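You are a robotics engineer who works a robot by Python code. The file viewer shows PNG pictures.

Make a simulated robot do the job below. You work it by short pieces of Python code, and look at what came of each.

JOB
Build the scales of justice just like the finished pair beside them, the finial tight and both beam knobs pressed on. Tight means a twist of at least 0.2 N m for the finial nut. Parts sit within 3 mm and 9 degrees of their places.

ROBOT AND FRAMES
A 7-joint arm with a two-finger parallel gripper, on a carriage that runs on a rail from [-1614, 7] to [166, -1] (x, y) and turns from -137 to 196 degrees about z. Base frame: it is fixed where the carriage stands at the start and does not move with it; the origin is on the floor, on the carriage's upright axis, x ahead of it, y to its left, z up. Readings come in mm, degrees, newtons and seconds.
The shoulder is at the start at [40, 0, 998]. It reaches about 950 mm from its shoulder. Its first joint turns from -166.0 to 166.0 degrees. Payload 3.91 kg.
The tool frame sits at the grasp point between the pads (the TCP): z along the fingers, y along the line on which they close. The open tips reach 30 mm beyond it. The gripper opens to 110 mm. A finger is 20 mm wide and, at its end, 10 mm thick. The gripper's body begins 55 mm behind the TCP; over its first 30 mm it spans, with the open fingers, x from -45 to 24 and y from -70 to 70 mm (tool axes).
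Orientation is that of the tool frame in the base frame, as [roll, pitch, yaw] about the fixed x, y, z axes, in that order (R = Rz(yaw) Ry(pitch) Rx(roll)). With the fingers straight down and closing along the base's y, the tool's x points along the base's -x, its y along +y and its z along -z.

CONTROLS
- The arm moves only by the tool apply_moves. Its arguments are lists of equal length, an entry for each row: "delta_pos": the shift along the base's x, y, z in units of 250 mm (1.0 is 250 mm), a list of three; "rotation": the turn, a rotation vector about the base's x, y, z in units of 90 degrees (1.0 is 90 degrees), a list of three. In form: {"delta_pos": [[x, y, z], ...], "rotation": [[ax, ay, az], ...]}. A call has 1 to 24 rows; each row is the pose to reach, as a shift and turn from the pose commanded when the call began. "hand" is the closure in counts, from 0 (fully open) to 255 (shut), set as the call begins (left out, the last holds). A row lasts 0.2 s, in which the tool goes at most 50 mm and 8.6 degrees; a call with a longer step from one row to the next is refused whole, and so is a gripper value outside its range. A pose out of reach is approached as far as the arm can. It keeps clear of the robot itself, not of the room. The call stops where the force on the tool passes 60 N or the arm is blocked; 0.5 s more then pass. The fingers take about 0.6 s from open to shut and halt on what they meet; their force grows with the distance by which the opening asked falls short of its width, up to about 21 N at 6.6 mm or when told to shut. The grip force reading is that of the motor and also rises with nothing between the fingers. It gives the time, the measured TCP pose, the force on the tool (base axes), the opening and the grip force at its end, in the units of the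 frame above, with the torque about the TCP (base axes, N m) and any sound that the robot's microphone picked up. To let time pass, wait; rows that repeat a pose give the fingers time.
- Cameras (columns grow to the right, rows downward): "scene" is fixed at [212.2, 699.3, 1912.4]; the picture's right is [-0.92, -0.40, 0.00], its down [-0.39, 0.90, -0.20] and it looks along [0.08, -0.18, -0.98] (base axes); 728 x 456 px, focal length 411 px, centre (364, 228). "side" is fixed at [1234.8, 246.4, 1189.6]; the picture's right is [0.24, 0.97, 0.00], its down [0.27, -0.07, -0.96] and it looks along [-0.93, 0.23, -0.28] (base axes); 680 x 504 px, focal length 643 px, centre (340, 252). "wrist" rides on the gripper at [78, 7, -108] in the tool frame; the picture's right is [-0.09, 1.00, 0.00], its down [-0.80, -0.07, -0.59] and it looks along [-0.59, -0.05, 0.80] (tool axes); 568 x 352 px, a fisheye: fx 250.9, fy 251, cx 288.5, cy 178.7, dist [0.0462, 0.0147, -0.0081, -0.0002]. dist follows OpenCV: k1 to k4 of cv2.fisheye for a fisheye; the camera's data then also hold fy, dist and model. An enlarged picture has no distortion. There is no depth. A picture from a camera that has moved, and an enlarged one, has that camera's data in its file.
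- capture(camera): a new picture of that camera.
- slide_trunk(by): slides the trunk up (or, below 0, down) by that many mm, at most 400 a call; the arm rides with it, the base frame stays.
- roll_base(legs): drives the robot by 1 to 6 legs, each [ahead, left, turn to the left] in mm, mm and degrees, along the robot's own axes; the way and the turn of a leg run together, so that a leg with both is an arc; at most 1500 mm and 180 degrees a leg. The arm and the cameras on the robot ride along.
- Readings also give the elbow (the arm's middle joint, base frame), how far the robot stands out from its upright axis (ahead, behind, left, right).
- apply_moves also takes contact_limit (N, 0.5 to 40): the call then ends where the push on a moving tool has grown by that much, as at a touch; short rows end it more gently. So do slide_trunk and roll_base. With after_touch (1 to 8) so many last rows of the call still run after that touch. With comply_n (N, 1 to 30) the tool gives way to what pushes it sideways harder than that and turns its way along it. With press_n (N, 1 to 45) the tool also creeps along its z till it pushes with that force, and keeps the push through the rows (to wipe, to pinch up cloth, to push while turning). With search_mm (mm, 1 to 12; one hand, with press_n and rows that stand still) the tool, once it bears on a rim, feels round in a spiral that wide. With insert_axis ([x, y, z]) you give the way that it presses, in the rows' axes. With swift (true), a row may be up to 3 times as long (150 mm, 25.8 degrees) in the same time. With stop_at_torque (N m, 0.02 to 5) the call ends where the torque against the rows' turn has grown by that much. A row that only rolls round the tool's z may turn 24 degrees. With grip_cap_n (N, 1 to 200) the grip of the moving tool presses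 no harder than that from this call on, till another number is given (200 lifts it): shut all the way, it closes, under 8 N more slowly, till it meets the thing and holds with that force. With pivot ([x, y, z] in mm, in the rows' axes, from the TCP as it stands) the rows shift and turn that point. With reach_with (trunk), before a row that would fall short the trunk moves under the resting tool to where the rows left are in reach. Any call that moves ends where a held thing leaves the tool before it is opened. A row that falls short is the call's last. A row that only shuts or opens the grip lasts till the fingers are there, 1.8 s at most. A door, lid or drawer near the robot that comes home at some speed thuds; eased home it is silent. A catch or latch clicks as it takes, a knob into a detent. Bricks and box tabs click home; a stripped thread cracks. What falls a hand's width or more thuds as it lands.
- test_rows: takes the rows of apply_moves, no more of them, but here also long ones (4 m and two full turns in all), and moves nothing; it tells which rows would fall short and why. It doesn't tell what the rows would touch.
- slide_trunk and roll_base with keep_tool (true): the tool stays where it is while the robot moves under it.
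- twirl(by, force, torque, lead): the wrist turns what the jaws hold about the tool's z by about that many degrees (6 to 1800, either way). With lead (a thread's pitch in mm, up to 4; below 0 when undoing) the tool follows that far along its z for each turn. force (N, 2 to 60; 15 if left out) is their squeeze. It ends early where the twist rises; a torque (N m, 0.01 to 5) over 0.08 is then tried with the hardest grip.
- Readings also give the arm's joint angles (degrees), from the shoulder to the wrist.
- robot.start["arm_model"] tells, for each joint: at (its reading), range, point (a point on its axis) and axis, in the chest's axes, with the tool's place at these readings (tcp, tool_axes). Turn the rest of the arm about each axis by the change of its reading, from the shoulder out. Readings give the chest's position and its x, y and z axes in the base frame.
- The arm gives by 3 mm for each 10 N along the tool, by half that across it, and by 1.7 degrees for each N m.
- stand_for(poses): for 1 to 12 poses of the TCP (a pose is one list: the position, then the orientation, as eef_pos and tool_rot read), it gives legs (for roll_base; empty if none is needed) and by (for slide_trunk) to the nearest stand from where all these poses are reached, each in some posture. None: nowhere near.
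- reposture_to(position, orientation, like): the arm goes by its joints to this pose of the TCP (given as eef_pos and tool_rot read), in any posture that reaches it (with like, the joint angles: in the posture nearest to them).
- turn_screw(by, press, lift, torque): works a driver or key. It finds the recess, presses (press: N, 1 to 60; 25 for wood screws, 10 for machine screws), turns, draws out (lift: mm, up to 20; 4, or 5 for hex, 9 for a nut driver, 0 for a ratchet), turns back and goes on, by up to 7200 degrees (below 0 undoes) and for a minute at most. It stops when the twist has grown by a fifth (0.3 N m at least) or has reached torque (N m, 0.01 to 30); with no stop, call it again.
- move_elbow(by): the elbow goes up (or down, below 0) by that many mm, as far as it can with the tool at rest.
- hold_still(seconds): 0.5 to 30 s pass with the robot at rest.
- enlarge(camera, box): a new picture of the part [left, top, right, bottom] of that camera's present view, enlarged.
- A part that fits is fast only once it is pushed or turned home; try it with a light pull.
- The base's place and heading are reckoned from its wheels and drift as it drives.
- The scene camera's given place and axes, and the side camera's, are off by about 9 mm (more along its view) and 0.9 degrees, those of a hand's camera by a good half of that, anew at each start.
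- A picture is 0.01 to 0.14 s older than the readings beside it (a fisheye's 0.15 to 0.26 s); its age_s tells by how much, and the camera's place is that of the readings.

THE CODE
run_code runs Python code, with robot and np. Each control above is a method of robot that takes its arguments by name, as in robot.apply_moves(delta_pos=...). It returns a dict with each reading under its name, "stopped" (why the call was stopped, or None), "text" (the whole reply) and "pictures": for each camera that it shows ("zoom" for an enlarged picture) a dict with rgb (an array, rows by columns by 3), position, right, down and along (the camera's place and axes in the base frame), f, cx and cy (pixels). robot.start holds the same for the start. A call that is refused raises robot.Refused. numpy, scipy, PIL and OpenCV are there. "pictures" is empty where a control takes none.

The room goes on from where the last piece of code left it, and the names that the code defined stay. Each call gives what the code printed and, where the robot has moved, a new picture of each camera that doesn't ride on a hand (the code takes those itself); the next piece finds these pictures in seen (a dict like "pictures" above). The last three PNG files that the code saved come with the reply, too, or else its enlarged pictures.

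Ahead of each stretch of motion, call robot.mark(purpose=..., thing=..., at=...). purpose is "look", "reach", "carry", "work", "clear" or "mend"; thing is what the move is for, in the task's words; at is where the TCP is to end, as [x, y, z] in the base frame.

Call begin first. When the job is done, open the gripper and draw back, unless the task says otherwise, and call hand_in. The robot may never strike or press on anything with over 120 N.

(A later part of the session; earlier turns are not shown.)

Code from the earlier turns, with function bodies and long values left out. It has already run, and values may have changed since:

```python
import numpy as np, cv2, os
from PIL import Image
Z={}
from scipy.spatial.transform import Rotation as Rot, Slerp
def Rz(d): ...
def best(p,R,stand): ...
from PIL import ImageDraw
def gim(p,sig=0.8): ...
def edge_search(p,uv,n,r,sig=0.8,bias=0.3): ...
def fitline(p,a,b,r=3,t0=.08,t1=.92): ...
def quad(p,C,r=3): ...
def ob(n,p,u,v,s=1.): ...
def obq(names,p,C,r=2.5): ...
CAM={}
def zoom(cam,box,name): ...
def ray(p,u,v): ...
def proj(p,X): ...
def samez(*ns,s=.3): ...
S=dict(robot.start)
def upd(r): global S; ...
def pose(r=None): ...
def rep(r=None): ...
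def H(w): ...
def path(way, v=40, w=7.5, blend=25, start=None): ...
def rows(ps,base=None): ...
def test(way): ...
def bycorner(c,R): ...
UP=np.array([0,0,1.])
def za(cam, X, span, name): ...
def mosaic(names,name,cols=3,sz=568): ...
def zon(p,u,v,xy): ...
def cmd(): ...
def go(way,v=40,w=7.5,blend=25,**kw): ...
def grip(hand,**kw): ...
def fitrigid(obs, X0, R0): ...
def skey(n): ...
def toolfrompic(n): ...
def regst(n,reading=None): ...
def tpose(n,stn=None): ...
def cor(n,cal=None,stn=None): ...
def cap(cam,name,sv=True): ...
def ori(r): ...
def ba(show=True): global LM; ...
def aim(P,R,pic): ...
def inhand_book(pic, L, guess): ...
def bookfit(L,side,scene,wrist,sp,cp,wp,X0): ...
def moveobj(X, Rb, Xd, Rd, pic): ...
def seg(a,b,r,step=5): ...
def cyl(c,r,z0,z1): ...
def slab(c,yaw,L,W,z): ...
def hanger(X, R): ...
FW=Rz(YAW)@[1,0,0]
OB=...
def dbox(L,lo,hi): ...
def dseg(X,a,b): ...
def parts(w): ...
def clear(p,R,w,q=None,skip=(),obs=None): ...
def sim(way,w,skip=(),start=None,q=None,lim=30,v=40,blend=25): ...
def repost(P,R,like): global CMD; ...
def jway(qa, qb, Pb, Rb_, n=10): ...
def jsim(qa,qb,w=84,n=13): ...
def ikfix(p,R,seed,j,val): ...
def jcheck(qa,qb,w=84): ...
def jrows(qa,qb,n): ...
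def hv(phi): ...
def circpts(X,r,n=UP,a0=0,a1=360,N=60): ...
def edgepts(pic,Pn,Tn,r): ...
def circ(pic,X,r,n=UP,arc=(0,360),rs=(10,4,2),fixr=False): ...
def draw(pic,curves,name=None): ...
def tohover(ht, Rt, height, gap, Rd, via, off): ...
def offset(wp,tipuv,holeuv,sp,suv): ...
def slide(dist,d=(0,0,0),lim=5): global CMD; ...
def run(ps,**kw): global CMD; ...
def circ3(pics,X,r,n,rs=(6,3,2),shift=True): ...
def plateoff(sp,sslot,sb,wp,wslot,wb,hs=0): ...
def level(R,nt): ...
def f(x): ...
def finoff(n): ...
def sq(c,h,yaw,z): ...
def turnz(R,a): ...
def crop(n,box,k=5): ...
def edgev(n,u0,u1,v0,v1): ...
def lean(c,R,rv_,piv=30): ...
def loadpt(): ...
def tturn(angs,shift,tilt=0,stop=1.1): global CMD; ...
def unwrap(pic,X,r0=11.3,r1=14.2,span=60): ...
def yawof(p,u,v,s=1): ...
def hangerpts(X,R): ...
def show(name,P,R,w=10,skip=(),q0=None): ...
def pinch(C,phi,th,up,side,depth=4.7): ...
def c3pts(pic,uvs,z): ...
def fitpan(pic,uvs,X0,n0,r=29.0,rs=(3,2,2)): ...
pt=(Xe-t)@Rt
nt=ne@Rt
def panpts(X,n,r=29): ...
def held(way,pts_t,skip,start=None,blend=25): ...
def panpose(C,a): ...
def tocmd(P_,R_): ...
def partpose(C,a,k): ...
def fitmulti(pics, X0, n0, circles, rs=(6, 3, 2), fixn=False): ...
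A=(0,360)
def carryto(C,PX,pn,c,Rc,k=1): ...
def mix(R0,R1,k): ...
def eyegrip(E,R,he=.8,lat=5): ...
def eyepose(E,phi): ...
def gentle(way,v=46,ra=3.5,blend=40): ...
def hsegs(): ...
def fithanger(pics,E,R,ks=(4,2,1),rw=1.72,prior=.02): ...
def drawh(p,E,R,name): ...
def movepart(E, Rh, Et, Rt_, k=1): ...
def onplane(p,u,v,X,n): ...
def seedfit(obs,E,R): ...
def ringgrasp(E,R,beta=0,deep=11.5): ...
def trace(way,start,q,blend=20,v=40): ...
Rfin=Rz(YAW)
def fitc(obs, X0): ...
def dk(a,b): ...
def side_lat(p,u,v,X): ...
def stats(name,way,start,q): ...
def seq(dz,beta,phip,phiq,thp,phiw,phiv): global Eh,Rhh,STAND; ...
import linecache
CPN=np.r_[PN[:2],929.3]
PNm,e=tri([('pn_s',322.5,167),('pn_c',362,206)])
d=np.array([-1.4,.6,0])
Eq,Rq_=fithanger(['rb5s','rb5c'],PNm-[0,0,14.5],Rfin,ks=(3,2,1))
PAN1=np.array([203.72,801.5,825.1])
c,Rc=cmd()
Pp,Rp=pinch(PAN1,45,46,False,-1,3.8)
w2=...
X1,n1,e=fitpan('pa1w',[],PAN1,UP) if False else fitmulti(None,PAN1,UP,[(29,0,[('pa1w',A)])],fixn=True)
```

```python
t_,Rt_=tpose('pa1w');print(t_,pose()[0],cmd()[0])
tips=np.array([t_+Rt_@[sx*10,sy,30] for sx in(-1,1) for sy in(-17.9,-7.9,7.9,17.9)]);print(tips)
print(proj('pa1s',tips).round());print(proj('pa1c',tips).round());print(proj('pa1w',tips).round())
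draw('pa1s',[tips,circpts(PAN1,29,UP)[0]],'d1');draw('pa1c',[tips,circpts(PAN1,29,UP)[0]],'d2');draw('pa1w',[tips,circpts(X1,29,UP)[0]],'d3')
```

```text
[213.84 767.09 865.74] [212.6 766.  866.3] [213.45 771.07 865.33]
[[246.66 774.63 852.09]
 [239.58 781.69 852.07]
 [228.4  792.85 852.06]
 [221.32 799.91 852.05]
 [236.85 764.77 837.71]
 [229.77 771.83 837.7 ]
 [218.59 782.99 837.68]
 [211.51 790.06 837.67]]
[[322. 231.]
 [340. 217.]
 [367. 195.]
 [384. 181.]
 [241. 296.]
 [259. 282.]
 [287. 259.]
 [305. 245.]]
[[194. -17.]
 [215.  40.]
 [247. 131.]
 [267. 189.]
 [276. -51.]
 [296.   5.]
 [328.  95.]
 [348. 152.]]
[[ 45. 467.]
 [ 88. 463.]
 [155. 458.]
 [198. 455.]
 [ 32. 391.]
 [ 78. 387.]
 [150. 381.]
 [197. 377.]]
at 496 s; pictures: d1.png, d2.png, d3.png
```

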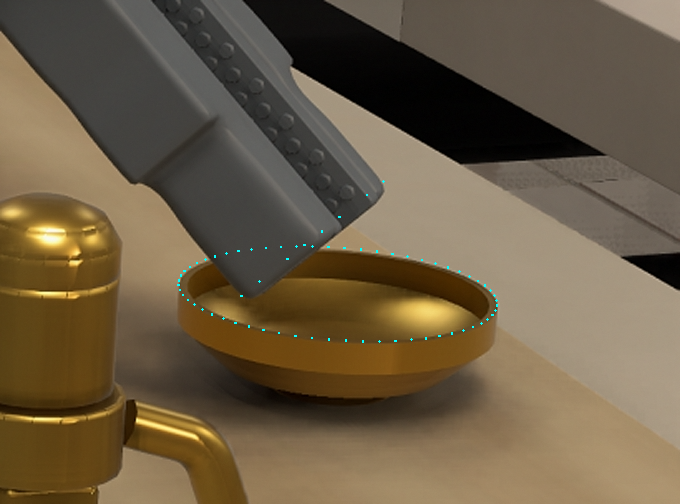

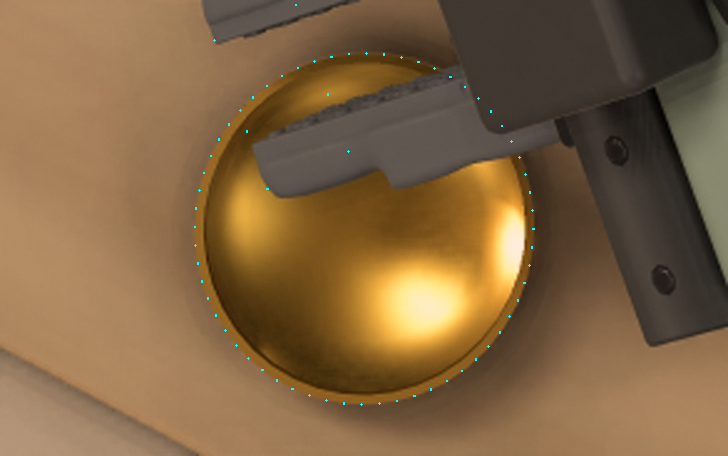

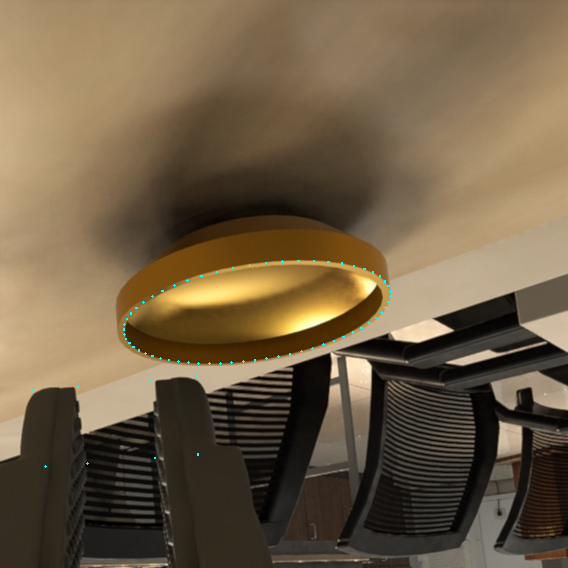

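```python
c,Rc=cmd()
go([(c+[-.5,2.2,-8],Rc),(c+[-.5,2.2,-15.2],Rc)],v=8,blend=4)
za('wrist',PAN1,110,'pa2w');za('side',PAN1+[10,-10,0],80,'pa2s');za('scene',PAN1,110,'pa2c')
t_,Rt_=tpose('pa2w');print(t_)
X2,n2,e=fitmulti(None,X1,UP,[(29,0,[('pa2w',A)])],fixn=True);print(X2,e)
tips=np.array([t_+Rt_@[sx*10,sy,30] for sx in(-1,1) for sy in(-17.9,-7.9,7.9,17.9)]);print(tips[5:7])
draw('pa2s',[tips,circpts(PAN1,29,UP)[0]],'d1');draw('pa2c',[tips,circpts(PAN1,29,UP)[0]],'d2');draw('pa2w',[tips,circpts(X2,29,UP)[0]],'d3')
```

```text
t 496.8 pos [213.1 771.5 849.7] rot [-179.9   45.9 -134.9] F [-0.1 -0.4 -0.3] T [0.0, -0.01, -0.01] w 15.8 ff 0.1 q [-54.6  77.5 -53.8  72.5  25.7  20.6  49.2] stop None
    joints allow a turn about the tool's z of: [150.0, -280.0]
   err [ 0.15 -1.77 -0.43] [-0.12  0.02  0.03]
[212.82 770.93 850.12]
[206.32 804.37 823.33] 0.41589952226364924
[[228.72 775.61 822.05]
 [217.54 786.78 822.03]]
at 497 s; pictures: scene, side, d1.png, d2.png, d3.png
```

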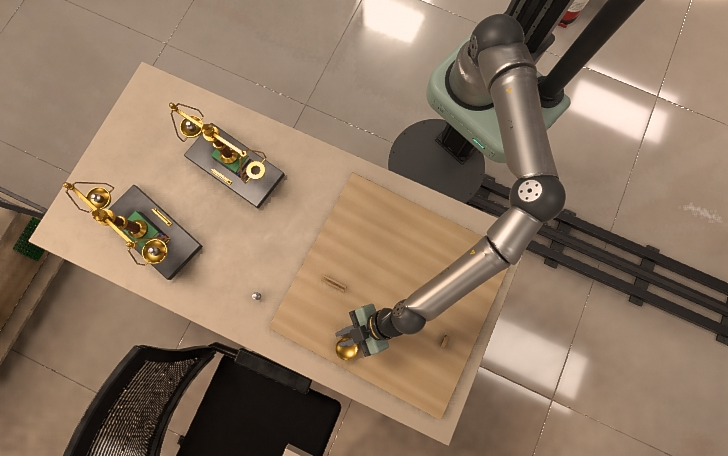

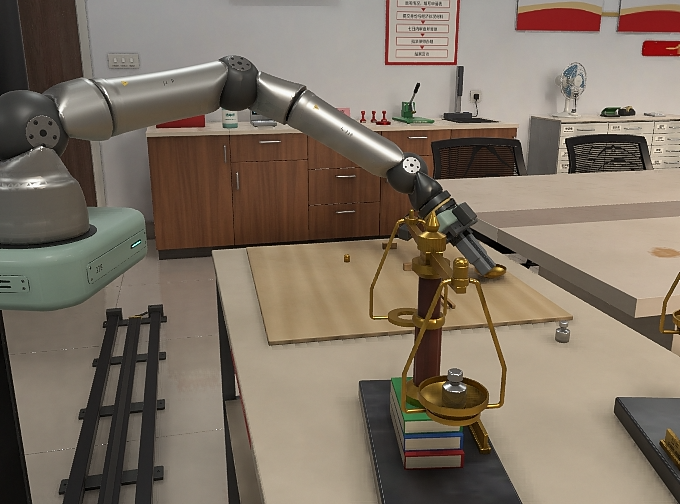

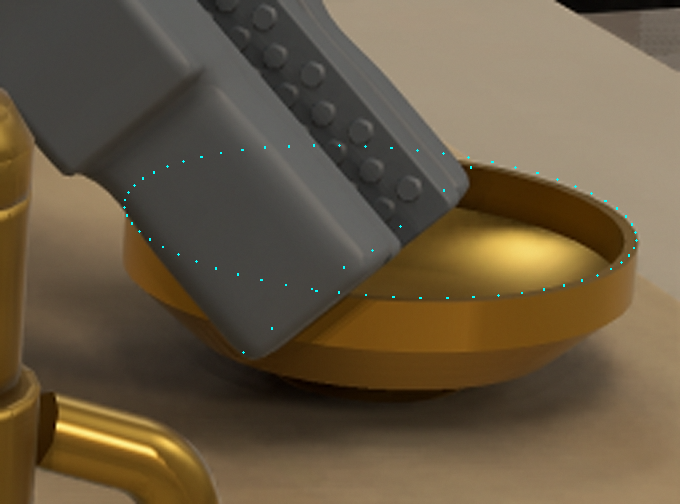

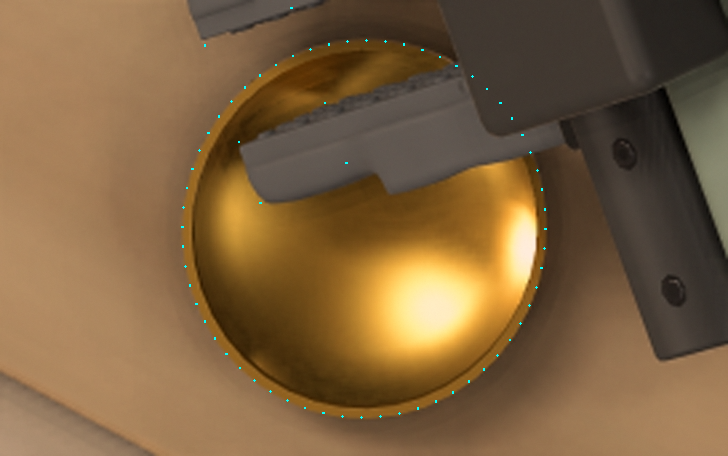

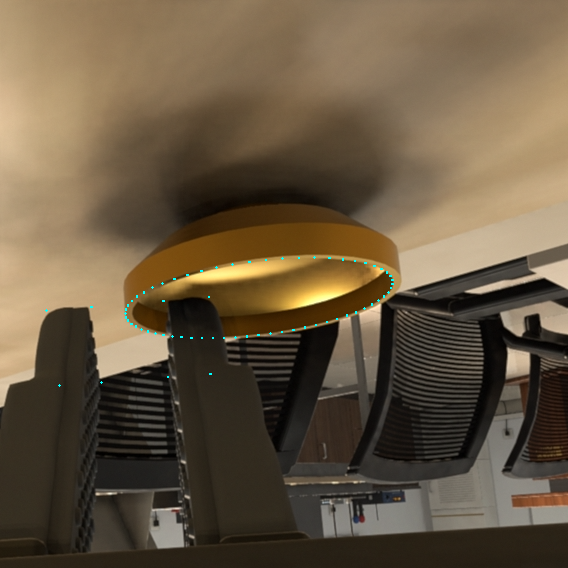

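```python
za('wrist',PAN1+[14,-14,0],45,'pa2x')
X2,e=fitc([('pa2w',0,29,[(125,316),(133,329),(260,338),(300,331),(340,319),(385,298),(402,280),(394,267),(340,255),(280,257),(200,271),(150,291)])],PAN1);print(X2,e)
draw('pa2w',[tips,circpts(X2,29,UP)[0]],'d3')
m=(tips[5]+tips[6])/2;print('depth',X2[2]-m[2],'radial',(m-X2)@hv(-45),'along',(m-X2)@hv(45))
draw('pa2x',[tips,circpts(X2,29,UP,N=200)[0]],'d2')
```

```text
[202.84 800.36 824.95] 0.7114974928616733
depth 2.911890755990612 radial 27.897353909262765 along 0.7892240371807705
at 497 s; pictures: pa2x.png, d3.png, d2.png
```

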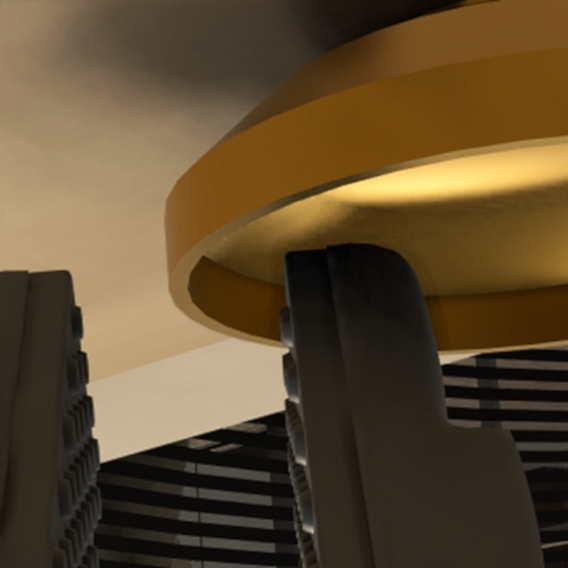

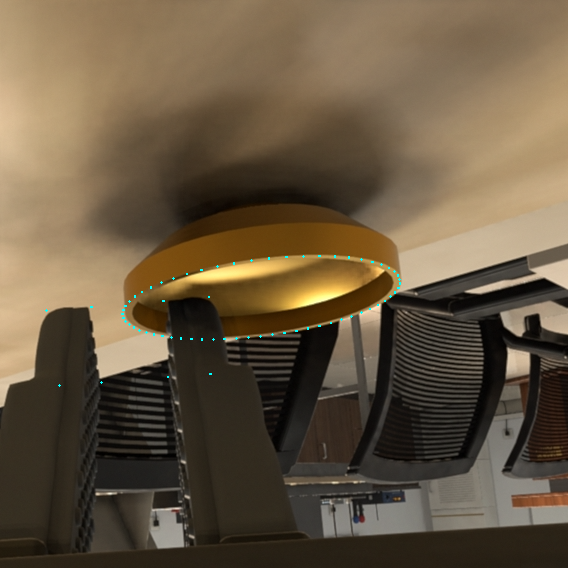

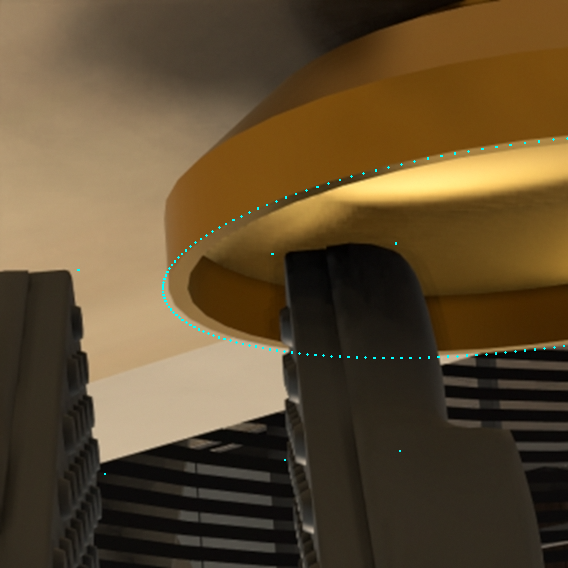

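```python
c,Rc=cmd()
run([(c+[0,0,-.7],Rc)]*4,hand=255,grip_cap_n=25)
za('wrist',PAN1,110,'pa3w');za('side',PAN1+[10,-10,0],80,'pa3s')
```

```text
t 498.0 pos [212.5 771.3 849.8] rot [ 179.9   46.  -135. ] F [-0.3 -1.1  2.8] T [0.1, 0.03, -0.02] w 2.7 ff 21.2 q [-54.6  77.6 -53.8  72.4  25.7  20.6  49.3] stop None
    mean force: [-0.09, -0.76, 2.73] | joints allow a turn about the tool's z of: [150.0, -280.0]
   err [-0.45 -1.97  0.37] [0.05 0.05 0.07]
at 498 s; pictures: scene, side, pa3w.png, pa3s.png
```

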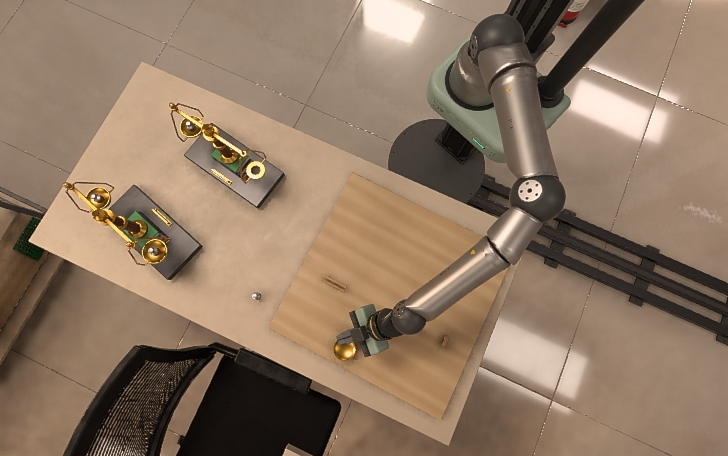

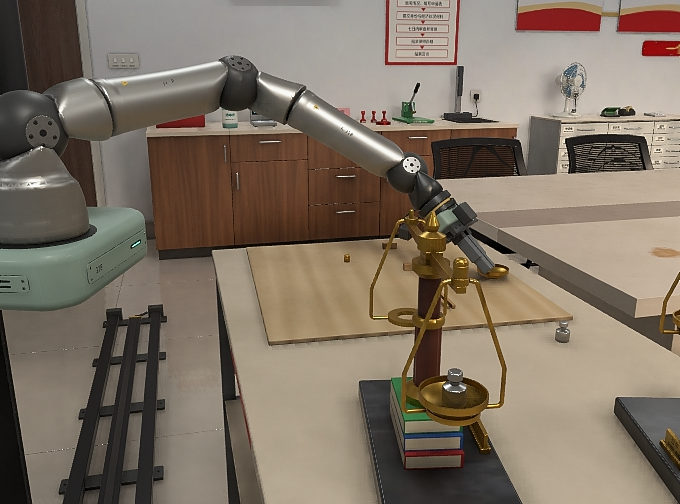

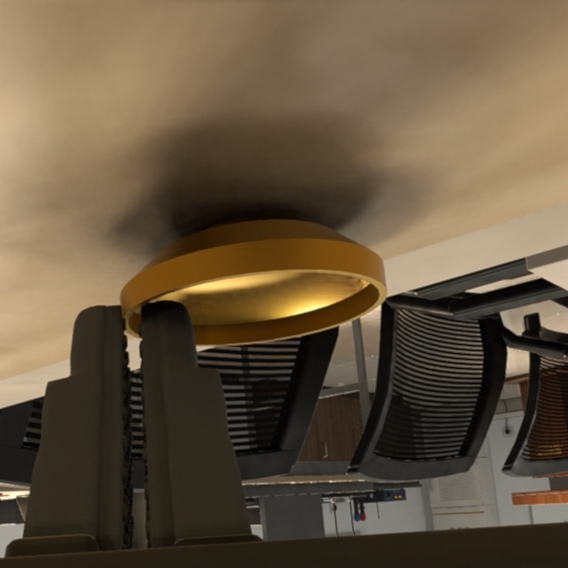

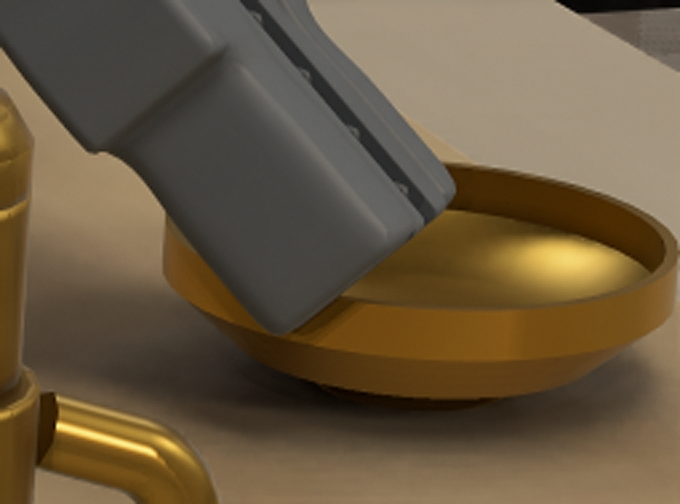

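```python
za('scene',PAN1,110,'pa3c')
X3,n3,e=fitmulti(None,PAN1+[4,4,0],UP,[(29,0,[('pa3c',A),('pa3s',A),('pa3w',A)])],rs=(14,8,4,2));print(X3,n3,e)
draw('pa3s',[circpts(X3,29,n3)[0]],'d1');draw('pa3c',[circpts(X3,29,n3)[0]],'d2');draw('pa3w',[circpts(X3,29,n3)[0]],'d3')
t_,Rt_=tpose('pa3w');m=t_+Rt_@[10,0,30];print('depth',X3[2]-m[2],'radial',(m-X3)@hv(-45),'along',(m-X3)@hv(45))
```

```text
[207.76 804.69 824.73] [0.   0.01 1.  ] 0.29928584001009706
depth 2.8772300847195993 radial 26.977720336502816 along -5.054067657120628
at 498 s; pictures: d1.png, d2.png, d3.png
```

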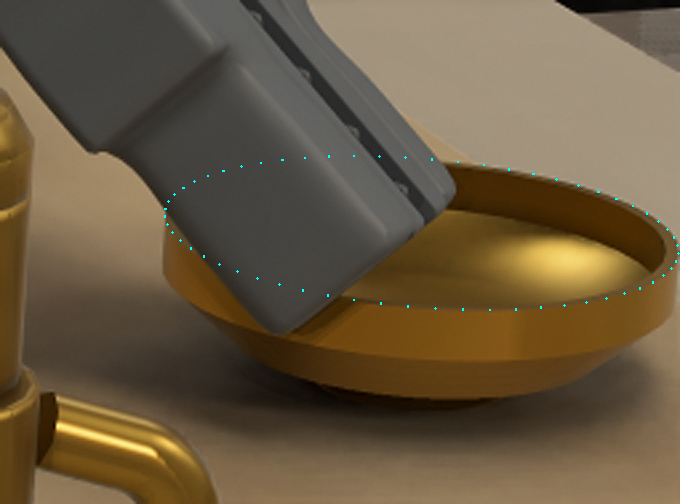

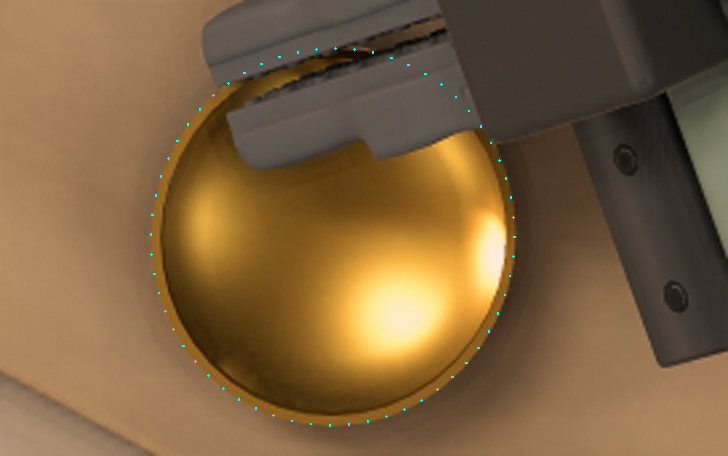

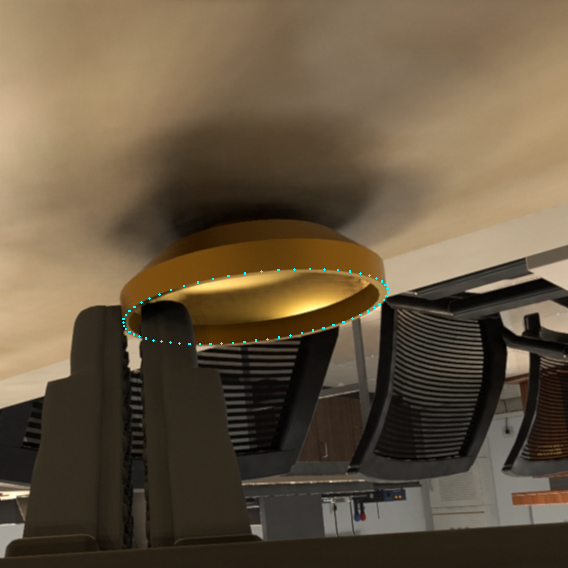

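```python
c,Rc=cmd()
robot.mark(purpose='carry',thing='pan',at=pinch(CPN,-55,46,False,-1,3)[0].tolist())
go([(c+[0,0,12],Rc)],v=6,grip_cap_n=200)
P_=X3+[0,0,11]
za('wrist',P_,110,'pa4w');za('side',P_,90,'pa4s');za('scene',P_,110,'pa4c')
X4,n4,e=fitmulti(None,P_,UP,[(29,0,[('pa4c',A),('pa4s',A),('pa4w',A)])],rs=(14,8,4,2));print(X4,n4,e,np.degrees(np.arccos(n4[2])))
draw('pa4s',[circpts(X4,29,n4)[0]],'d1');draw('pa4c',[circpts(X4,29,n4)[0]],'d2');draw('pa4w',[circpts(X4,29,n4)[0]],'d3')
```

```text
t 499.4 pos [214.  771.2 859.8] rot [-180.    46.  -134.9] F [0.  0.3 0.7] T [0.04, 0.0, 0.02] w 0.0 ff 16.7 q [-54.6  76.4 -53.9  72.8  25.4  21.2  48.7] stop stopped in row 4: the held thing left the tool; the commanded pose is now the measured one
    joints allow a turn about the tool's z of: [150.0, -280.0] | stopped in row 4: the held thing left the tool; the commanded pose is now the measured one
[208.33 806.07 835.87] [0.06 0.01 1.  ] 0.6842197080285974 3.2099249128231837
at 499 s; pictures: scene, side, d1.png, d2.png, d3.png
```

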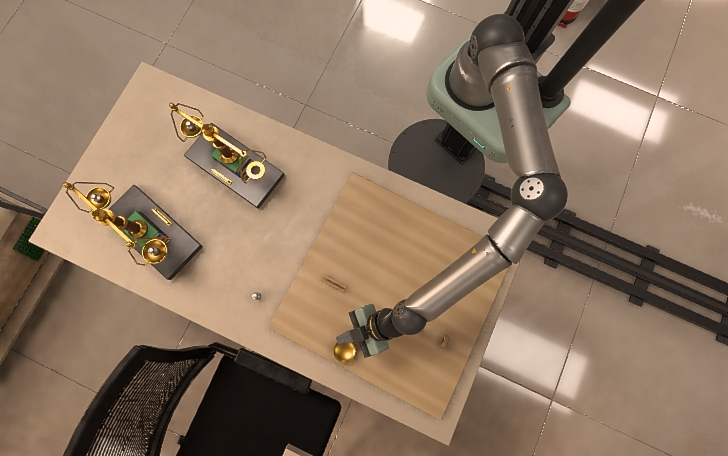

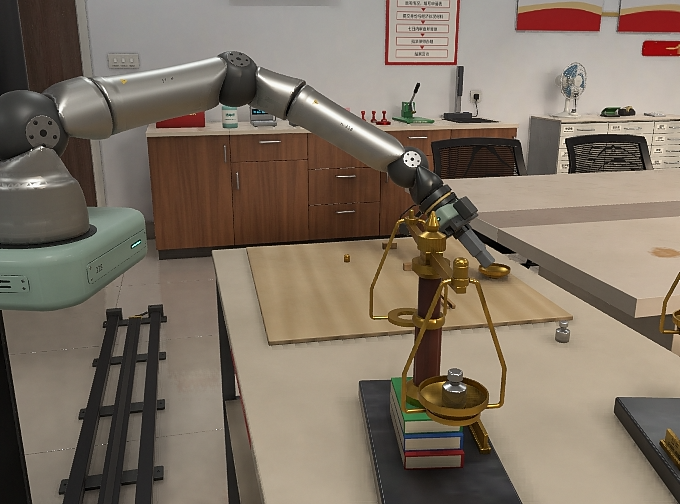

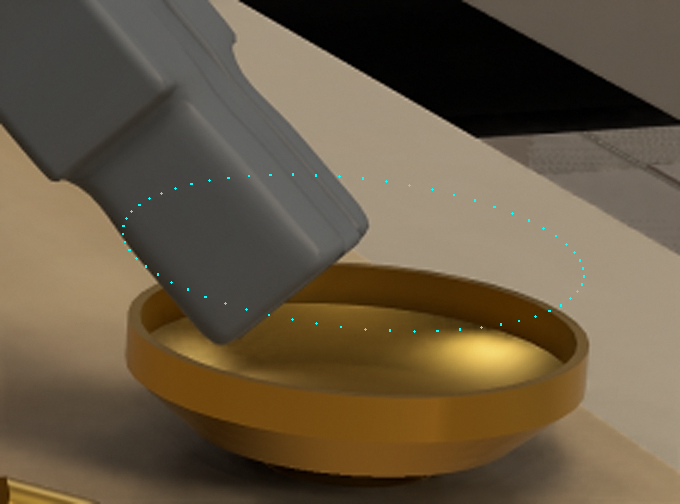

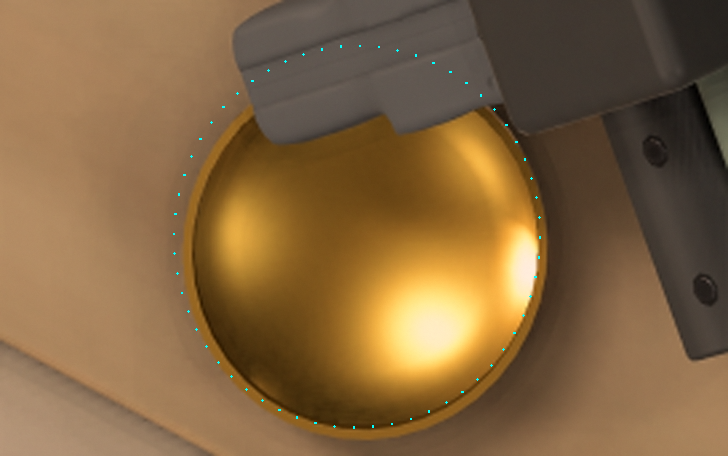

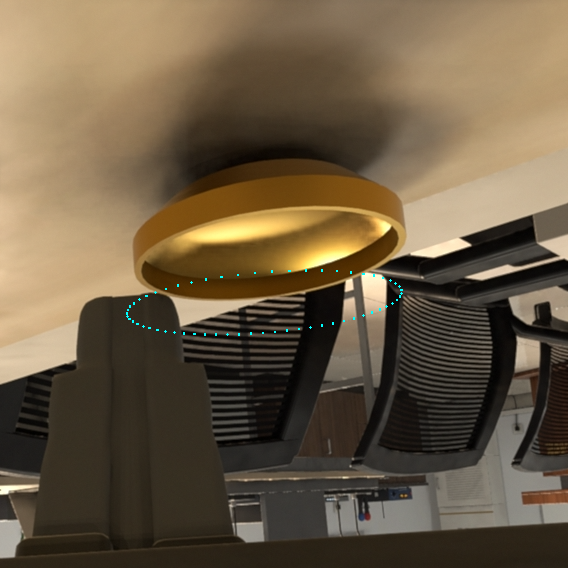

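```python
ks=sorted([int(k[4:]) for k in linecache.cache if k.startswith('code') and k[4:].isdigit()])
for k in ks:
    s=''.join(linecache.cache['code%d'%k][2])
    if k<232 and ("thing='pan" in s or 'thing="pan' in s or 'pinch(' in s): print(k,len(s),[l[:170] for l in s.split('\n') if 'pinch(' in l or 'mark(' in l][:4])
print([k for k in Z if k.startswith('p')])
```

```text
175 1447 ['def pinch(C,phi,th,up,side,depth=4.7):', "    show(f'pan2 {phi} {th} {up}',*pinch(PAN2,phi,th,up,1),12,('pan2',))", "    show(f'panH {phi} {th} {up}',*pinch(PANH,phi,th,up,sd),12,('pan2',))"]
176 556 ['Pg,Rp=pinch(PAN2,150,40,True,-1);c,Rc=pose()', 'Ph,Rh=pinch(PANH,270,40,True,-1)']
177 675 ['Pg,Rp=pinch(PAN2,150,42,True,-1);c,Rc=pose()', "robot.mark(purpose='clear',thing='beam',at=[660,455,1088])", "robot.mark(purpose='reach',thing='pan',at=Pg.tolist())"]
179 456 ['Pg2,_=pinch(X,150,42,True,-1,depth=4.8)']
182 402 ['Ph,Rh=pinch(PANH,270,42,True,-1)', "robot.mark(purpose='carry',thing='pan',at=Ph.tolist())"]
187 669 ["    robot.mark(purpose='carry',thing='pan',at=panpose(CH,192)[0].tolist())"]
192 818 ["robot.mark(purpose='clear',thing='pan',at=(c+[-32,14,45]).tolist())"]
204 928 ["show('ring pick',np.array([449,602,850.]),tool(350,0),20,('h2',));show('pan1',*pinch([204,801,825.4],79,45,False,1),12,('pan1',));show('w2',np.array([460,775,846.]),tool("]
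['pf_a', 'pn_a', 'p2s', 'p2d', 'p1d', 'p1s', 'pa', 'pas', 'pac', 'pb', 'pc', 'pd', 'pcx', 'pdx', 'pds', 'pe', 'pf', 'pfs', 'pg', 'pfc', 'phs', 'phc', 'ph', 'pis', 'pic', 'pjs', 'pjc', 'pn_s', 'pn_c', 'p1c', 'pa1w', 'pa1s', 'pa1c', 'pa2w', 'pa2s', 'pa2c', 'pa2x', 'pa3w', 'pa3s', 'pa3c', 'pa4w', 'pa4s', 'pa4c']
at 499 s; pictures: none, as the robot has not moved
```

```python
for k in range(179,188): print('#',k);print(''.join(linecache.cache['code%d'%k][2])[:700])
for n in['pb','pc','pd','pcx','pdx','pds','pe','pf']: print(n,CAM[n],Z[n]['rgb'].shape)
mosaic(['pb','pc','pd','pcx','pdx','pe'],'m1')
```

```text
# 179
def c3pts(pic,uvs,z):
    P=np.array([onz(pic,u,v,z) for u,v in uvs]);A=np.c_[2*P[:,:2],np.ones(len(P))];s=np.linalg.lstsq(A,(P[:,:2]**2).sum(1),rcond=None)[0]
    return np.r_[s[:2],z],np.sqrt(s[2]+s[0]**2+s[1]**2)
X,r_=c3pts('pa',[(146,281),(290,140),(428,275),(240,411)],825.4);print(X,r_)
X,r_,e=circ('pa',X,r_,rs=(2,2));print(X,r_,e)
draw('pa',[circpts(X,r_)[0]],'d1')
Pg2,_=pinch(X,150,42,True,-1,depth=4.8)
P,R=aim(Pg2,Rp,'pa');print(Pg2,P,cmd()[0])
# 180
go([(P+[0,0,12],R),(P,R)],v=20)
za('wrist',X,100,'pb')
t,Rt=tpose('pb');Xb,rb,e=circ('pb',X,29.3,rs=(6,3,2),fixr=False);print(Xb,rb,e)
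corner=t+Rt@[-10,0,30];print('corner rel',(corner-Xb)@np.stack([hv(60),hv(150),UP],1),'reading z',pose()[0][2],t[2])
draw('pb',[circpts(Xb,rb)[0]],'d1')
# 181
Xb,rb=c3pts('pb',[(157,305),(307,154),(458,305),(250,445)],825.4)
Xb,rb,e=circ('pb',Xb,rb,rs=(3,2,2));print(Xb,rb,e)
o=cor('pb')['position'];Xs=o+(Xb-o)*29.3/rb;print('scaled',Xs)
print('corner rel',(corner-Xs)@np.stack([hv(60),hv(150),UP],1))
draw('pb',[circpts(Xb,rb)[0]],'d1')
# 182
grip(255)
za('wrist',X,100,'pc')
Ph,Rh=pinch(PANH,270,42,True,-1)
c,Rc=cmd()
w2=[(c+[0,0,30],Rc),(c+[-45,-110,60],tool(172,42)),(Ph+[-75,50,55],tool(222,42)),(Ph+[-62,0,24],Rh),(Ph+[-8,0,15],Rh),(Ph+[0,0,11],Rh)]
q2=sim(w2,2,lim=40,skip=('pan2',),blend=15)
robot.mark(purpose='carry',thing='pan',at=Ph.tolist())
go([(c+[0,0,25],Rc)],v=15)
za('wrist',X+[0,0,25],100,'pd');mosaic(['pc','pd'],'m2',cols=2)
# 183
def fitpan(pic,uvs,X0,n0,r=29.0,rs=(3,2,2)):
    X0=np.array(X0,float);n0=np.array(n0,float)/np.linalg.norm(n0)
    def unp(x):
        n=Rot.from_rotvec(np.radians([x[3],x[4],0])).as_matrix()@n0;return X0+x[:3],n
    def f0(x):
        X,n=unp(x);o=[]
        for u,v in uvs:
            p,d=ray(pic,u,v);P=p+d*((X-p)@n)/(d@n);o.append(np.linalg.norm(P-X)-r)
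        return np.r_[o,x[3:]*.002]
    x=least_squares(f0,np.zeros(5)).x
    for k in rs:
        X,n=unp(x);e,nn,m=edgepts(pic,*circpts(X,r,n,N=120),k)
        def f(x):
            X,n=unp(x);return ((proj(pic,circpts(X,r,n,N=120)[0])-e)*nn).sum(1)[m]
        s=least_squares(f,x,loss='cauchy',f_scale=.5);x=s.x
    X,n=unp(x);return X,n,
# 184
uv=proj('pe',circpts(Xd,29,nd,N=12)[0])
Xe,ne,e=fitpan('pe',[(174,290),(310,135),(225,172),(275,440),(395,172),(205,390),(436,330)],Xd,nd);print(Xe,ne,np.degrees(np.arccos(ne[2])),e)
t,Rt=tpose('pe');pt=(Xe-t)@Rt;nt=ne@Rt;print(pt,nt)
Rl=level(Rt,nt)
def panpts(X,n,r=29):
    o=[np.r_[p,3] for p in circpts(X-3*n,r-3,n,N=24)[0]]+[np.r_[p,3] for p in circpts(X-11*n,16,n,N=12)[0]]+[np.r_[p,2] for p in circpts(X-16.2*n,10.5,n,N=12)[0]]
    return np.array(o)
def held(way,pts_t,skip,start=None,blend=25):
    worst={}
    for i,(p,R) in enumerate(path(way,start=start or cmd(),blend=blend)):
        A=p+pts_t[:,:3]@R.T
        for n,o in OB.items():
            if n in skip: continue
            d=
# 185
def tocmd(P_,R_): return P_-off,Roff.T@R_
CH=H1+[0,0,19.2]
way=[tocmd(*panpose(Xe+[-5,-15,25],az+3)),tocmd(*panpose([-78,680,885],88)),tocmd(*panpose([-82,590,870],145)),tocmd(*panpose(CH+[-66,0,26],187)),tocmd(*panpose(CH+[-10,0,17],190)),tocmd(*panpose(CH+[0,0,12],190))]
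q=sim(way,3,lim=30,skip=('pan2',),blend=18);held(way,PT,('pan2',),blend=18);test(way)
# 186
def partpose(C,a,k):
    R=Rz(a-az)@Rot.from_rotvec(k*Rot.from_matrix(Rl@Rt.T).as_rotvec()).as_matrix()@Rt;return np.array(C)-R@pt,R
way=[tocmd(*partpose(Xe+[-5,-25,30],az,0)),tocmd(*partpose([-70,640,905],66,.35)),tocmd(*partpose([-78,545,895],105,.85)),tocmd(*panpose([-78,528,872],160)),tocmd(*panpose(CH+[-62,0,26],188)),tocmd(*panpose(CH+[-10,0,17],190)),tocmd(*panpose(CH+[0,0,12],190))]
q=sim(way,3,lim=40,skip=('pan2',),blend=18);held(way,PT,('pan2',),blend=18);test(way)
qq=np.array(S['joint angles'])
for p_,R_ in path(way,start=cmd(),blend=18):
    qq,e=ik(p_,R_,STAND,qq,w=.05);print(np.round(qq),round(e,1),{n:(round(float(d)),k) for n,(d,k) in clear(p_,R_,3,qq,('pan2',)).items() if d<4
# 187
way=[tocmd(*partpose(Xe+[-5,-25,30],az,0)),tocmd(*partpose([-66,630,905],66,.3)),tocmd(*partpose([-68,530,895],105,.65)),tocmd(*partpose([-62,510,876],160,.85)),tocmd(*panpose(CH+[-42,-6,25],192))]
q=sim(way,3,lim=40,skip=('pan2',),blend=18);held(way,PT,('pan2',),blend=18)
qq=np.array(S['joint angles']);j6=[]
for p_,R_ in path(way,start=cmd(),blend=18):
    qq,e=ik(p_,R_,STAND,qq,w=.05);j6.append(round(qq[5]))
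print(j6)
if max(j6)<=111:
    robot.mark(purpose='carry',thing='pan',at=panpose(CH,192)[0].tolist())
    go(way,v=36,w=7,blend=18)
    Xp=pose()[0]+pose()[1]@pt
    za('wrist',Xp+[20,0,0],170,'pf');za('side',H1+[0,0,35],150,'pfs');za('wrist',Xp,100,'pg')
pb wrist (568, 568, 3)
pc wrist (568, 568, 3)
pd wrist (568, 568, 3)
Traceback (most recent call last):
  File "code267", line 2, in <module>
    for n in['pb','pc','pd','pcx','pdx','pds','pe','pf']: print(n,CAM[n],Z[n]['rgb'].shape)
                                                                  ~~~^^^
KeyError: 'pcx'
at 499 s; pictures: none, as the robot has not moved
```

```python
for n in['pb','pc','pd','pcx','pdx','pds','pe','pf']: print(n,CAM.get(n),Z[n]['rgb'].shape)
def mos(names,name,cols=3,sz=568):
    rws=(len(names)+cols-1)//cols;M=Image.new('RGB',(cols*sz,rws*sz))
    for i,n in enumerate(names):
        im=Image.fromarray(Z[n]['rgb']);ImageDraw.Draw(im).text((3,3),n,fill=(255,255,0));M.paste(im,((i%cols)*sz,(i//cols)*sz))
    M.save(name+'.png')
mos(['pb','pc','pd','pe'],'m1',2)
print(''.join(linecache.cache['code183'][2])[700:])
Image.fromarray(Z['pds']['rgb']).save('d1.png')
```

```text
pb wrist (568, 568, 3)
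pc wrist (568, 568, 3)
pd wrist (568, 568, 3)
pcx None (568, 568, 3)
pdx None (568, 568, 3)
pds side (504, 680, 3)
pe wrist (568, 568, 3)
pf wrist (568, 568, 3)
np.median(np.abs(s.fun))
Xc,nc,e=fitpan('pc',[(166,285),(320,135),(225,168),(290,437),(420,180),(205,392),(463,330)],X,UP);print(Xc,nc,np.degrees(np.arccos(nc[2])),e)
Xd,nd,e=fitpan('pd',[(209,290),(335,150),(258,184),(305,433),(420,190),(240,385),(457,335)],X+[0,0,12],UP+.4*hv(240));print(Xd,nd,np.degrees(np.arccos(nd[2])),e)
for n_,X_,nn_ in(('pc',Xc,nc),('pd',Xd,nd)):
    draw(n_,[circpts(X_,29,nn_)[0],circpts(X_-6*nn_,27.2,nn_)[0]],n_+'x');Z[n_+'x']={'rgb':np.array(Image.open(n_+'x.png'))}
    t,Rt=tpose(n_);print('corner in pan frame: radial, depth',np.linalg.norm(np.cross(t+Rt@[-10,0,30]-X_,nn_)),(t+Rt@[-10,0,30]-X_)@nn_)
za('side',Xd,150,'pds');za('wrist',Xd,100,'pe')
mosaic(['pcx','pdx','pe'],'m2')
at 499 s; pictures: m1.png, d1.png
```

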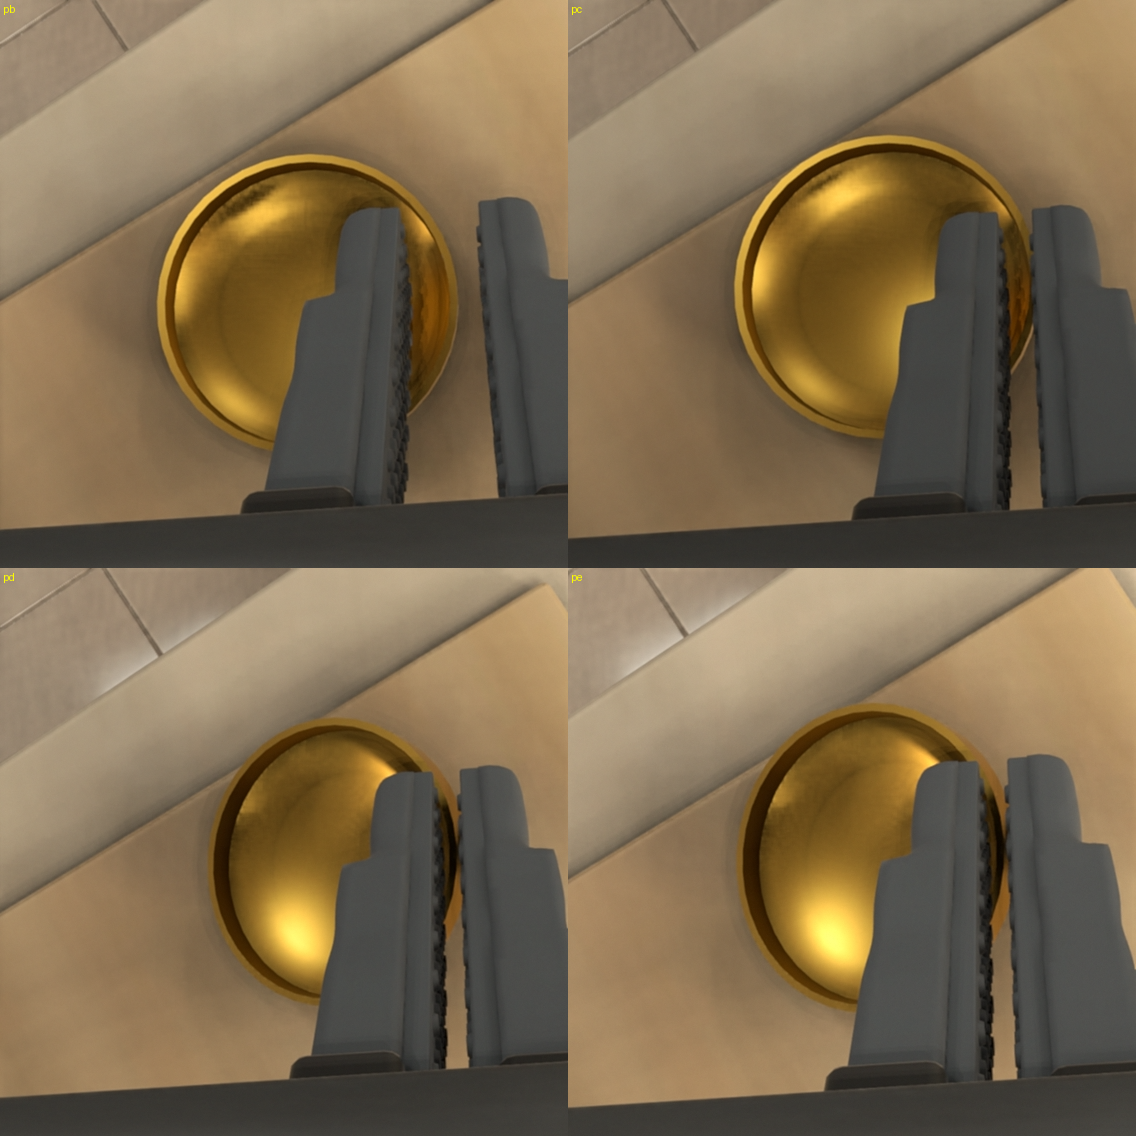

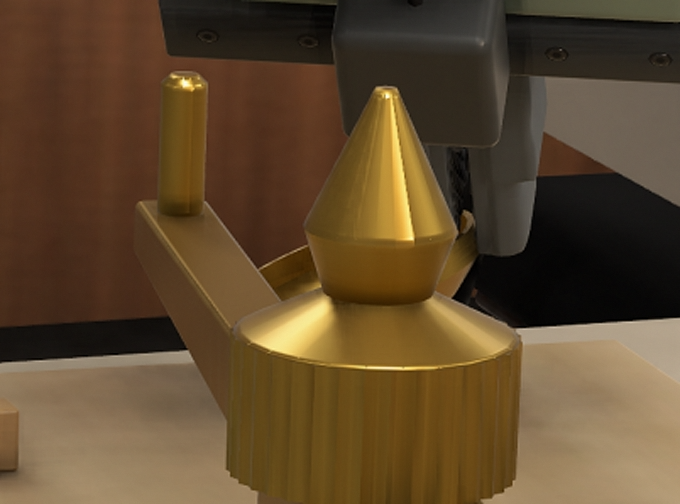

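```python
X4,n4,e=fitmulti(None,X3+[0,1.5,0],UP,[(29,0,[('pa4c',A),('pa4s',A)])],rs=(8,4,2),fixn=True);print(X4,e)
t_,Rt_=tpose('pa4w')
X4w,e=fitc([('pa4w',0,29,[(134,266),(141,284),(180,295),(230,299),(290,293),(350,277),(390,256),(405,236),(398,217),(350,207),(290,208),(220,222),(160,245)])],X4);print(X4w,e,t_,cmd()[0])
draw('pa4w',[circpts(X4w,29,UP)[0]],'d1');draw('pa4s',[circpts(X4,29,UP)[0]],'d2')
print('old in-hand',pt,nt)
# expected grip: sag about the rim's tangent
Pp,Rp=pinch(X4,45,46,False,-1,6.2);cor_=X4+28.4*hv(-45)
Q_=Rot.from_rotvec(np.radians(-23)*hv(45)).as_matrix();n_=Q_@UP;print(n_,n_@hv(135))
ptn=(cor_+Q_@(X4-cor_)-Pp)@Rp;ntn=n_@Rp
def panp(C,rot): R=Rz(rot)@level(Rp,ntn);return np.array(C)-R@ptn,R
za('side',PNm+[0,0,-50],200,'rb6s');za('scene',PNm+[0,0,-50],200,'rb6c')
Eq,Rq_=fithanger(['rb6s','rb6c'],PNm-[0,0,14.5],Rfin,ks=(3,2,1));CPN=Eq-94*Rq_[:,2];print(CPN)
OB['h2']=hangerpts(Eq-112.2*Rq_[:,2],Rq_)
for rot in(-85,-100,-115,-130,-145):
    Pq,Rq=panp(CPN,rot)
    print(rot,'pinch az',-45+rot,Rq[:,2],[{n:(round(float(d)),k) for n,(d,k) in clear(Pq+[0,0,dz_],Rq,14).items() if d<25} for dz_ in(0,12)])
    stats('pan',[(Pp+[0,0,40],Rp),(Pq-FW*90+[0,0,12],Rq),(Pq+[0,0,8],Rq),(Pq,Rq)],(Pp,Rp),np.array(S['joint angles']))
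```

```text
[206.41 806.88 825.13] 0.6290336080270784
[207.37 808.46 824.91] 0.5493341451328021 [214.22 771.3  860.48] [214.  771.2 859.8]
old in-hand [-10.39 -25.56  33.87] [ 0.55 -0.39 -0.74]
[-0.28  0.28  0.92] 0.39073112848927377
hanger fit n 118 med 0.14 eye [ 598.52  490.17 1022.93] axis tilt [-0.42  0.06] yaw -12.02
[599.2  490.07 928.93]
-85 pinch az -130 [ 0.73 -0.25 -0.64] [{'h2': (4, 'tip-')}, {'h2': (4, 'tip-')}]
   pan     n 17 |j6|min 21.0 margin 38.0 jump 5.0 err 0.0 q [-40.  80. -77.  98.  39.  39.  88.] elbow [  84.  402. 1160.] minz 1157.0
-100 pinch az -145 [ 0.63 -0.43 -0.64] [{'h2': (10, 'tip+')}, {'h2': (12, 'tip+')}]
   pan     n 19 |j6|min 21.0 margin 33.0 jump 6.0 err 0.0 q [-36.  85. -81.  87.  36.  58. 103.] elbow [ 109.  412. 1130.] minz 1130.0
-115 pinch az -160 [ 0.5  -0.58 -0.64] [{'h2': (10, 'tip+')}, {'h2': (17, 'tip+')}]
   pan     n 21 |j6|min 21.0 margin 31.0 jump 6.0 err 0.0 q [-30.  87. -83.  74.  34.  75. 116.] elbow [ 152.  418. 1115.] minz 1115.0
-130 pinch az -175 [ 0.33 -0.69 -0.64] [{'h2': (11, 'tip+')}, {'h2': (20, 'tip-')}]
   pan     n 23 |j6|min 21.0 margin 21.0 jump 6.0 err 0.0 q [-21.  88. -83.  59.  35.  92. 129.] elbow [ 211.  418. 1109.] minz 1106.0
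-145 pinch az -190 [ 0.14 -0.76 -0.64] [{'h2': (10, 'tip+')}, {'h2': (15, 'fin+')}]
   pan     n 25 |j6|min 21.0 margin 5.0 jump 7.0 err 0.0 q [ -9.  89. -81.  39.  37. 109. 144.] elbow [ 287.  404. 1103.] minz 1097.0
at 499 s; pictures: d2.png, rb6s.png, rb6c.png
```

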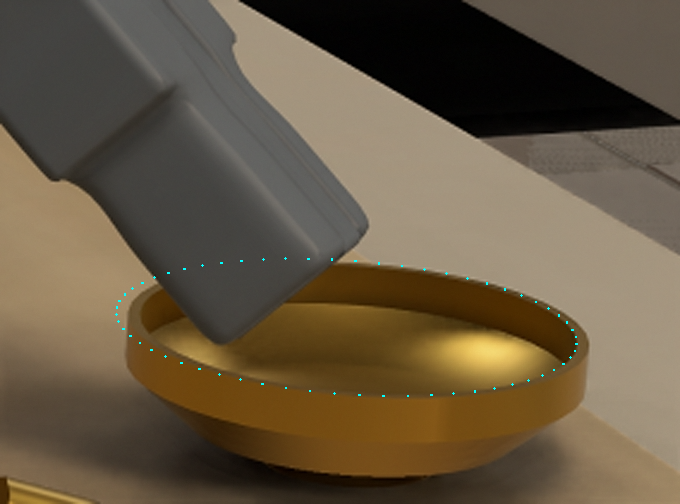

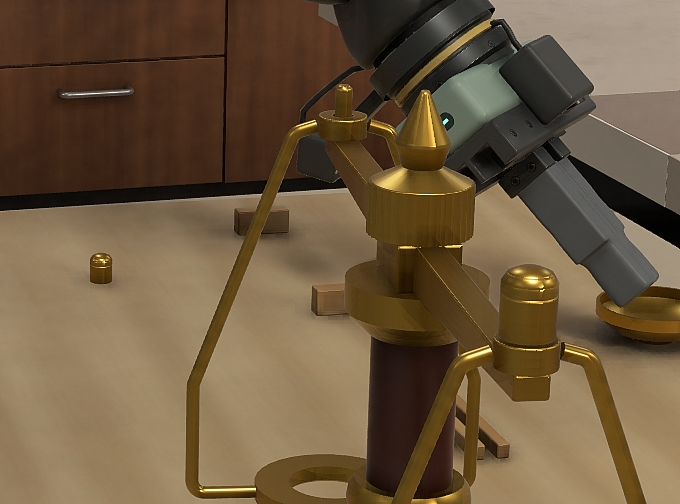

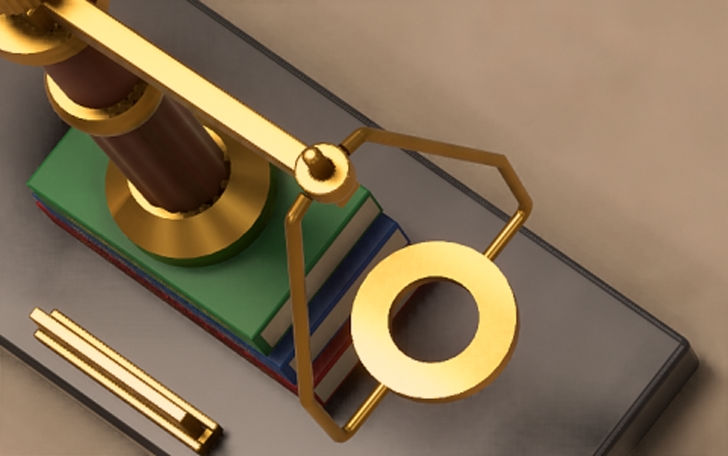

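```python
Pp,Rp=pinch(X4w,45,46,False,-1,6.0)
c,Rc=cmd();d=Pp-t_;print(d)
robot.mark(purpose='mend',thing='pan',at=Pp.tolist())
go([(c+d*[1,1,.15],Rp),(c+d,Rp)],v=8,blend=3,hand=H(17))
za('wrist',X4w,110,'pa5w');za('side',X4w+[10,-10,0],80,'pa5s');za('scene',X4w,110,'pa5c')
t_,Rt_=tpose('pa5w');print(t_,Pp)
tips=np.array([t_+Rt_@[sx*10,sy,30] for sx in(-1,1) for sy in(-18.4,-8.4,8.4,18.4)])
draw('pa5s',[tips,circpts(X4w,29,UP)[0]],'d1');draw('pa5c',[tips,circpts(X4w,29,UP)[0]],'d2');draw('pa5w',[tips,circpts(X4w,29,UP)[0]],'d3')
```

```text
[  2.88   6.73 -13.53]
t 500.5 pos [216.9 779.1 846.2] rot [-180.    46.  -134.9] F [ 0.8 -0.2 -0.1] T [0.02, 0.01, 0.01] w 16.8 ff 0.1 q [-53.4  78.6 -53.9  70.   25.6  21.6  49.6] stop None
    joints allow a turn about the tool's z of: [150.0, -280.0]
   err [ 0.02  1.17 -0.07] [-0.  -0.   0.1]
[217.12 778.27 846.7 ] [217.1  778.03 846.95]
at 501 s; pictures: scene, side, d1.png, d2.png, d3.png
```

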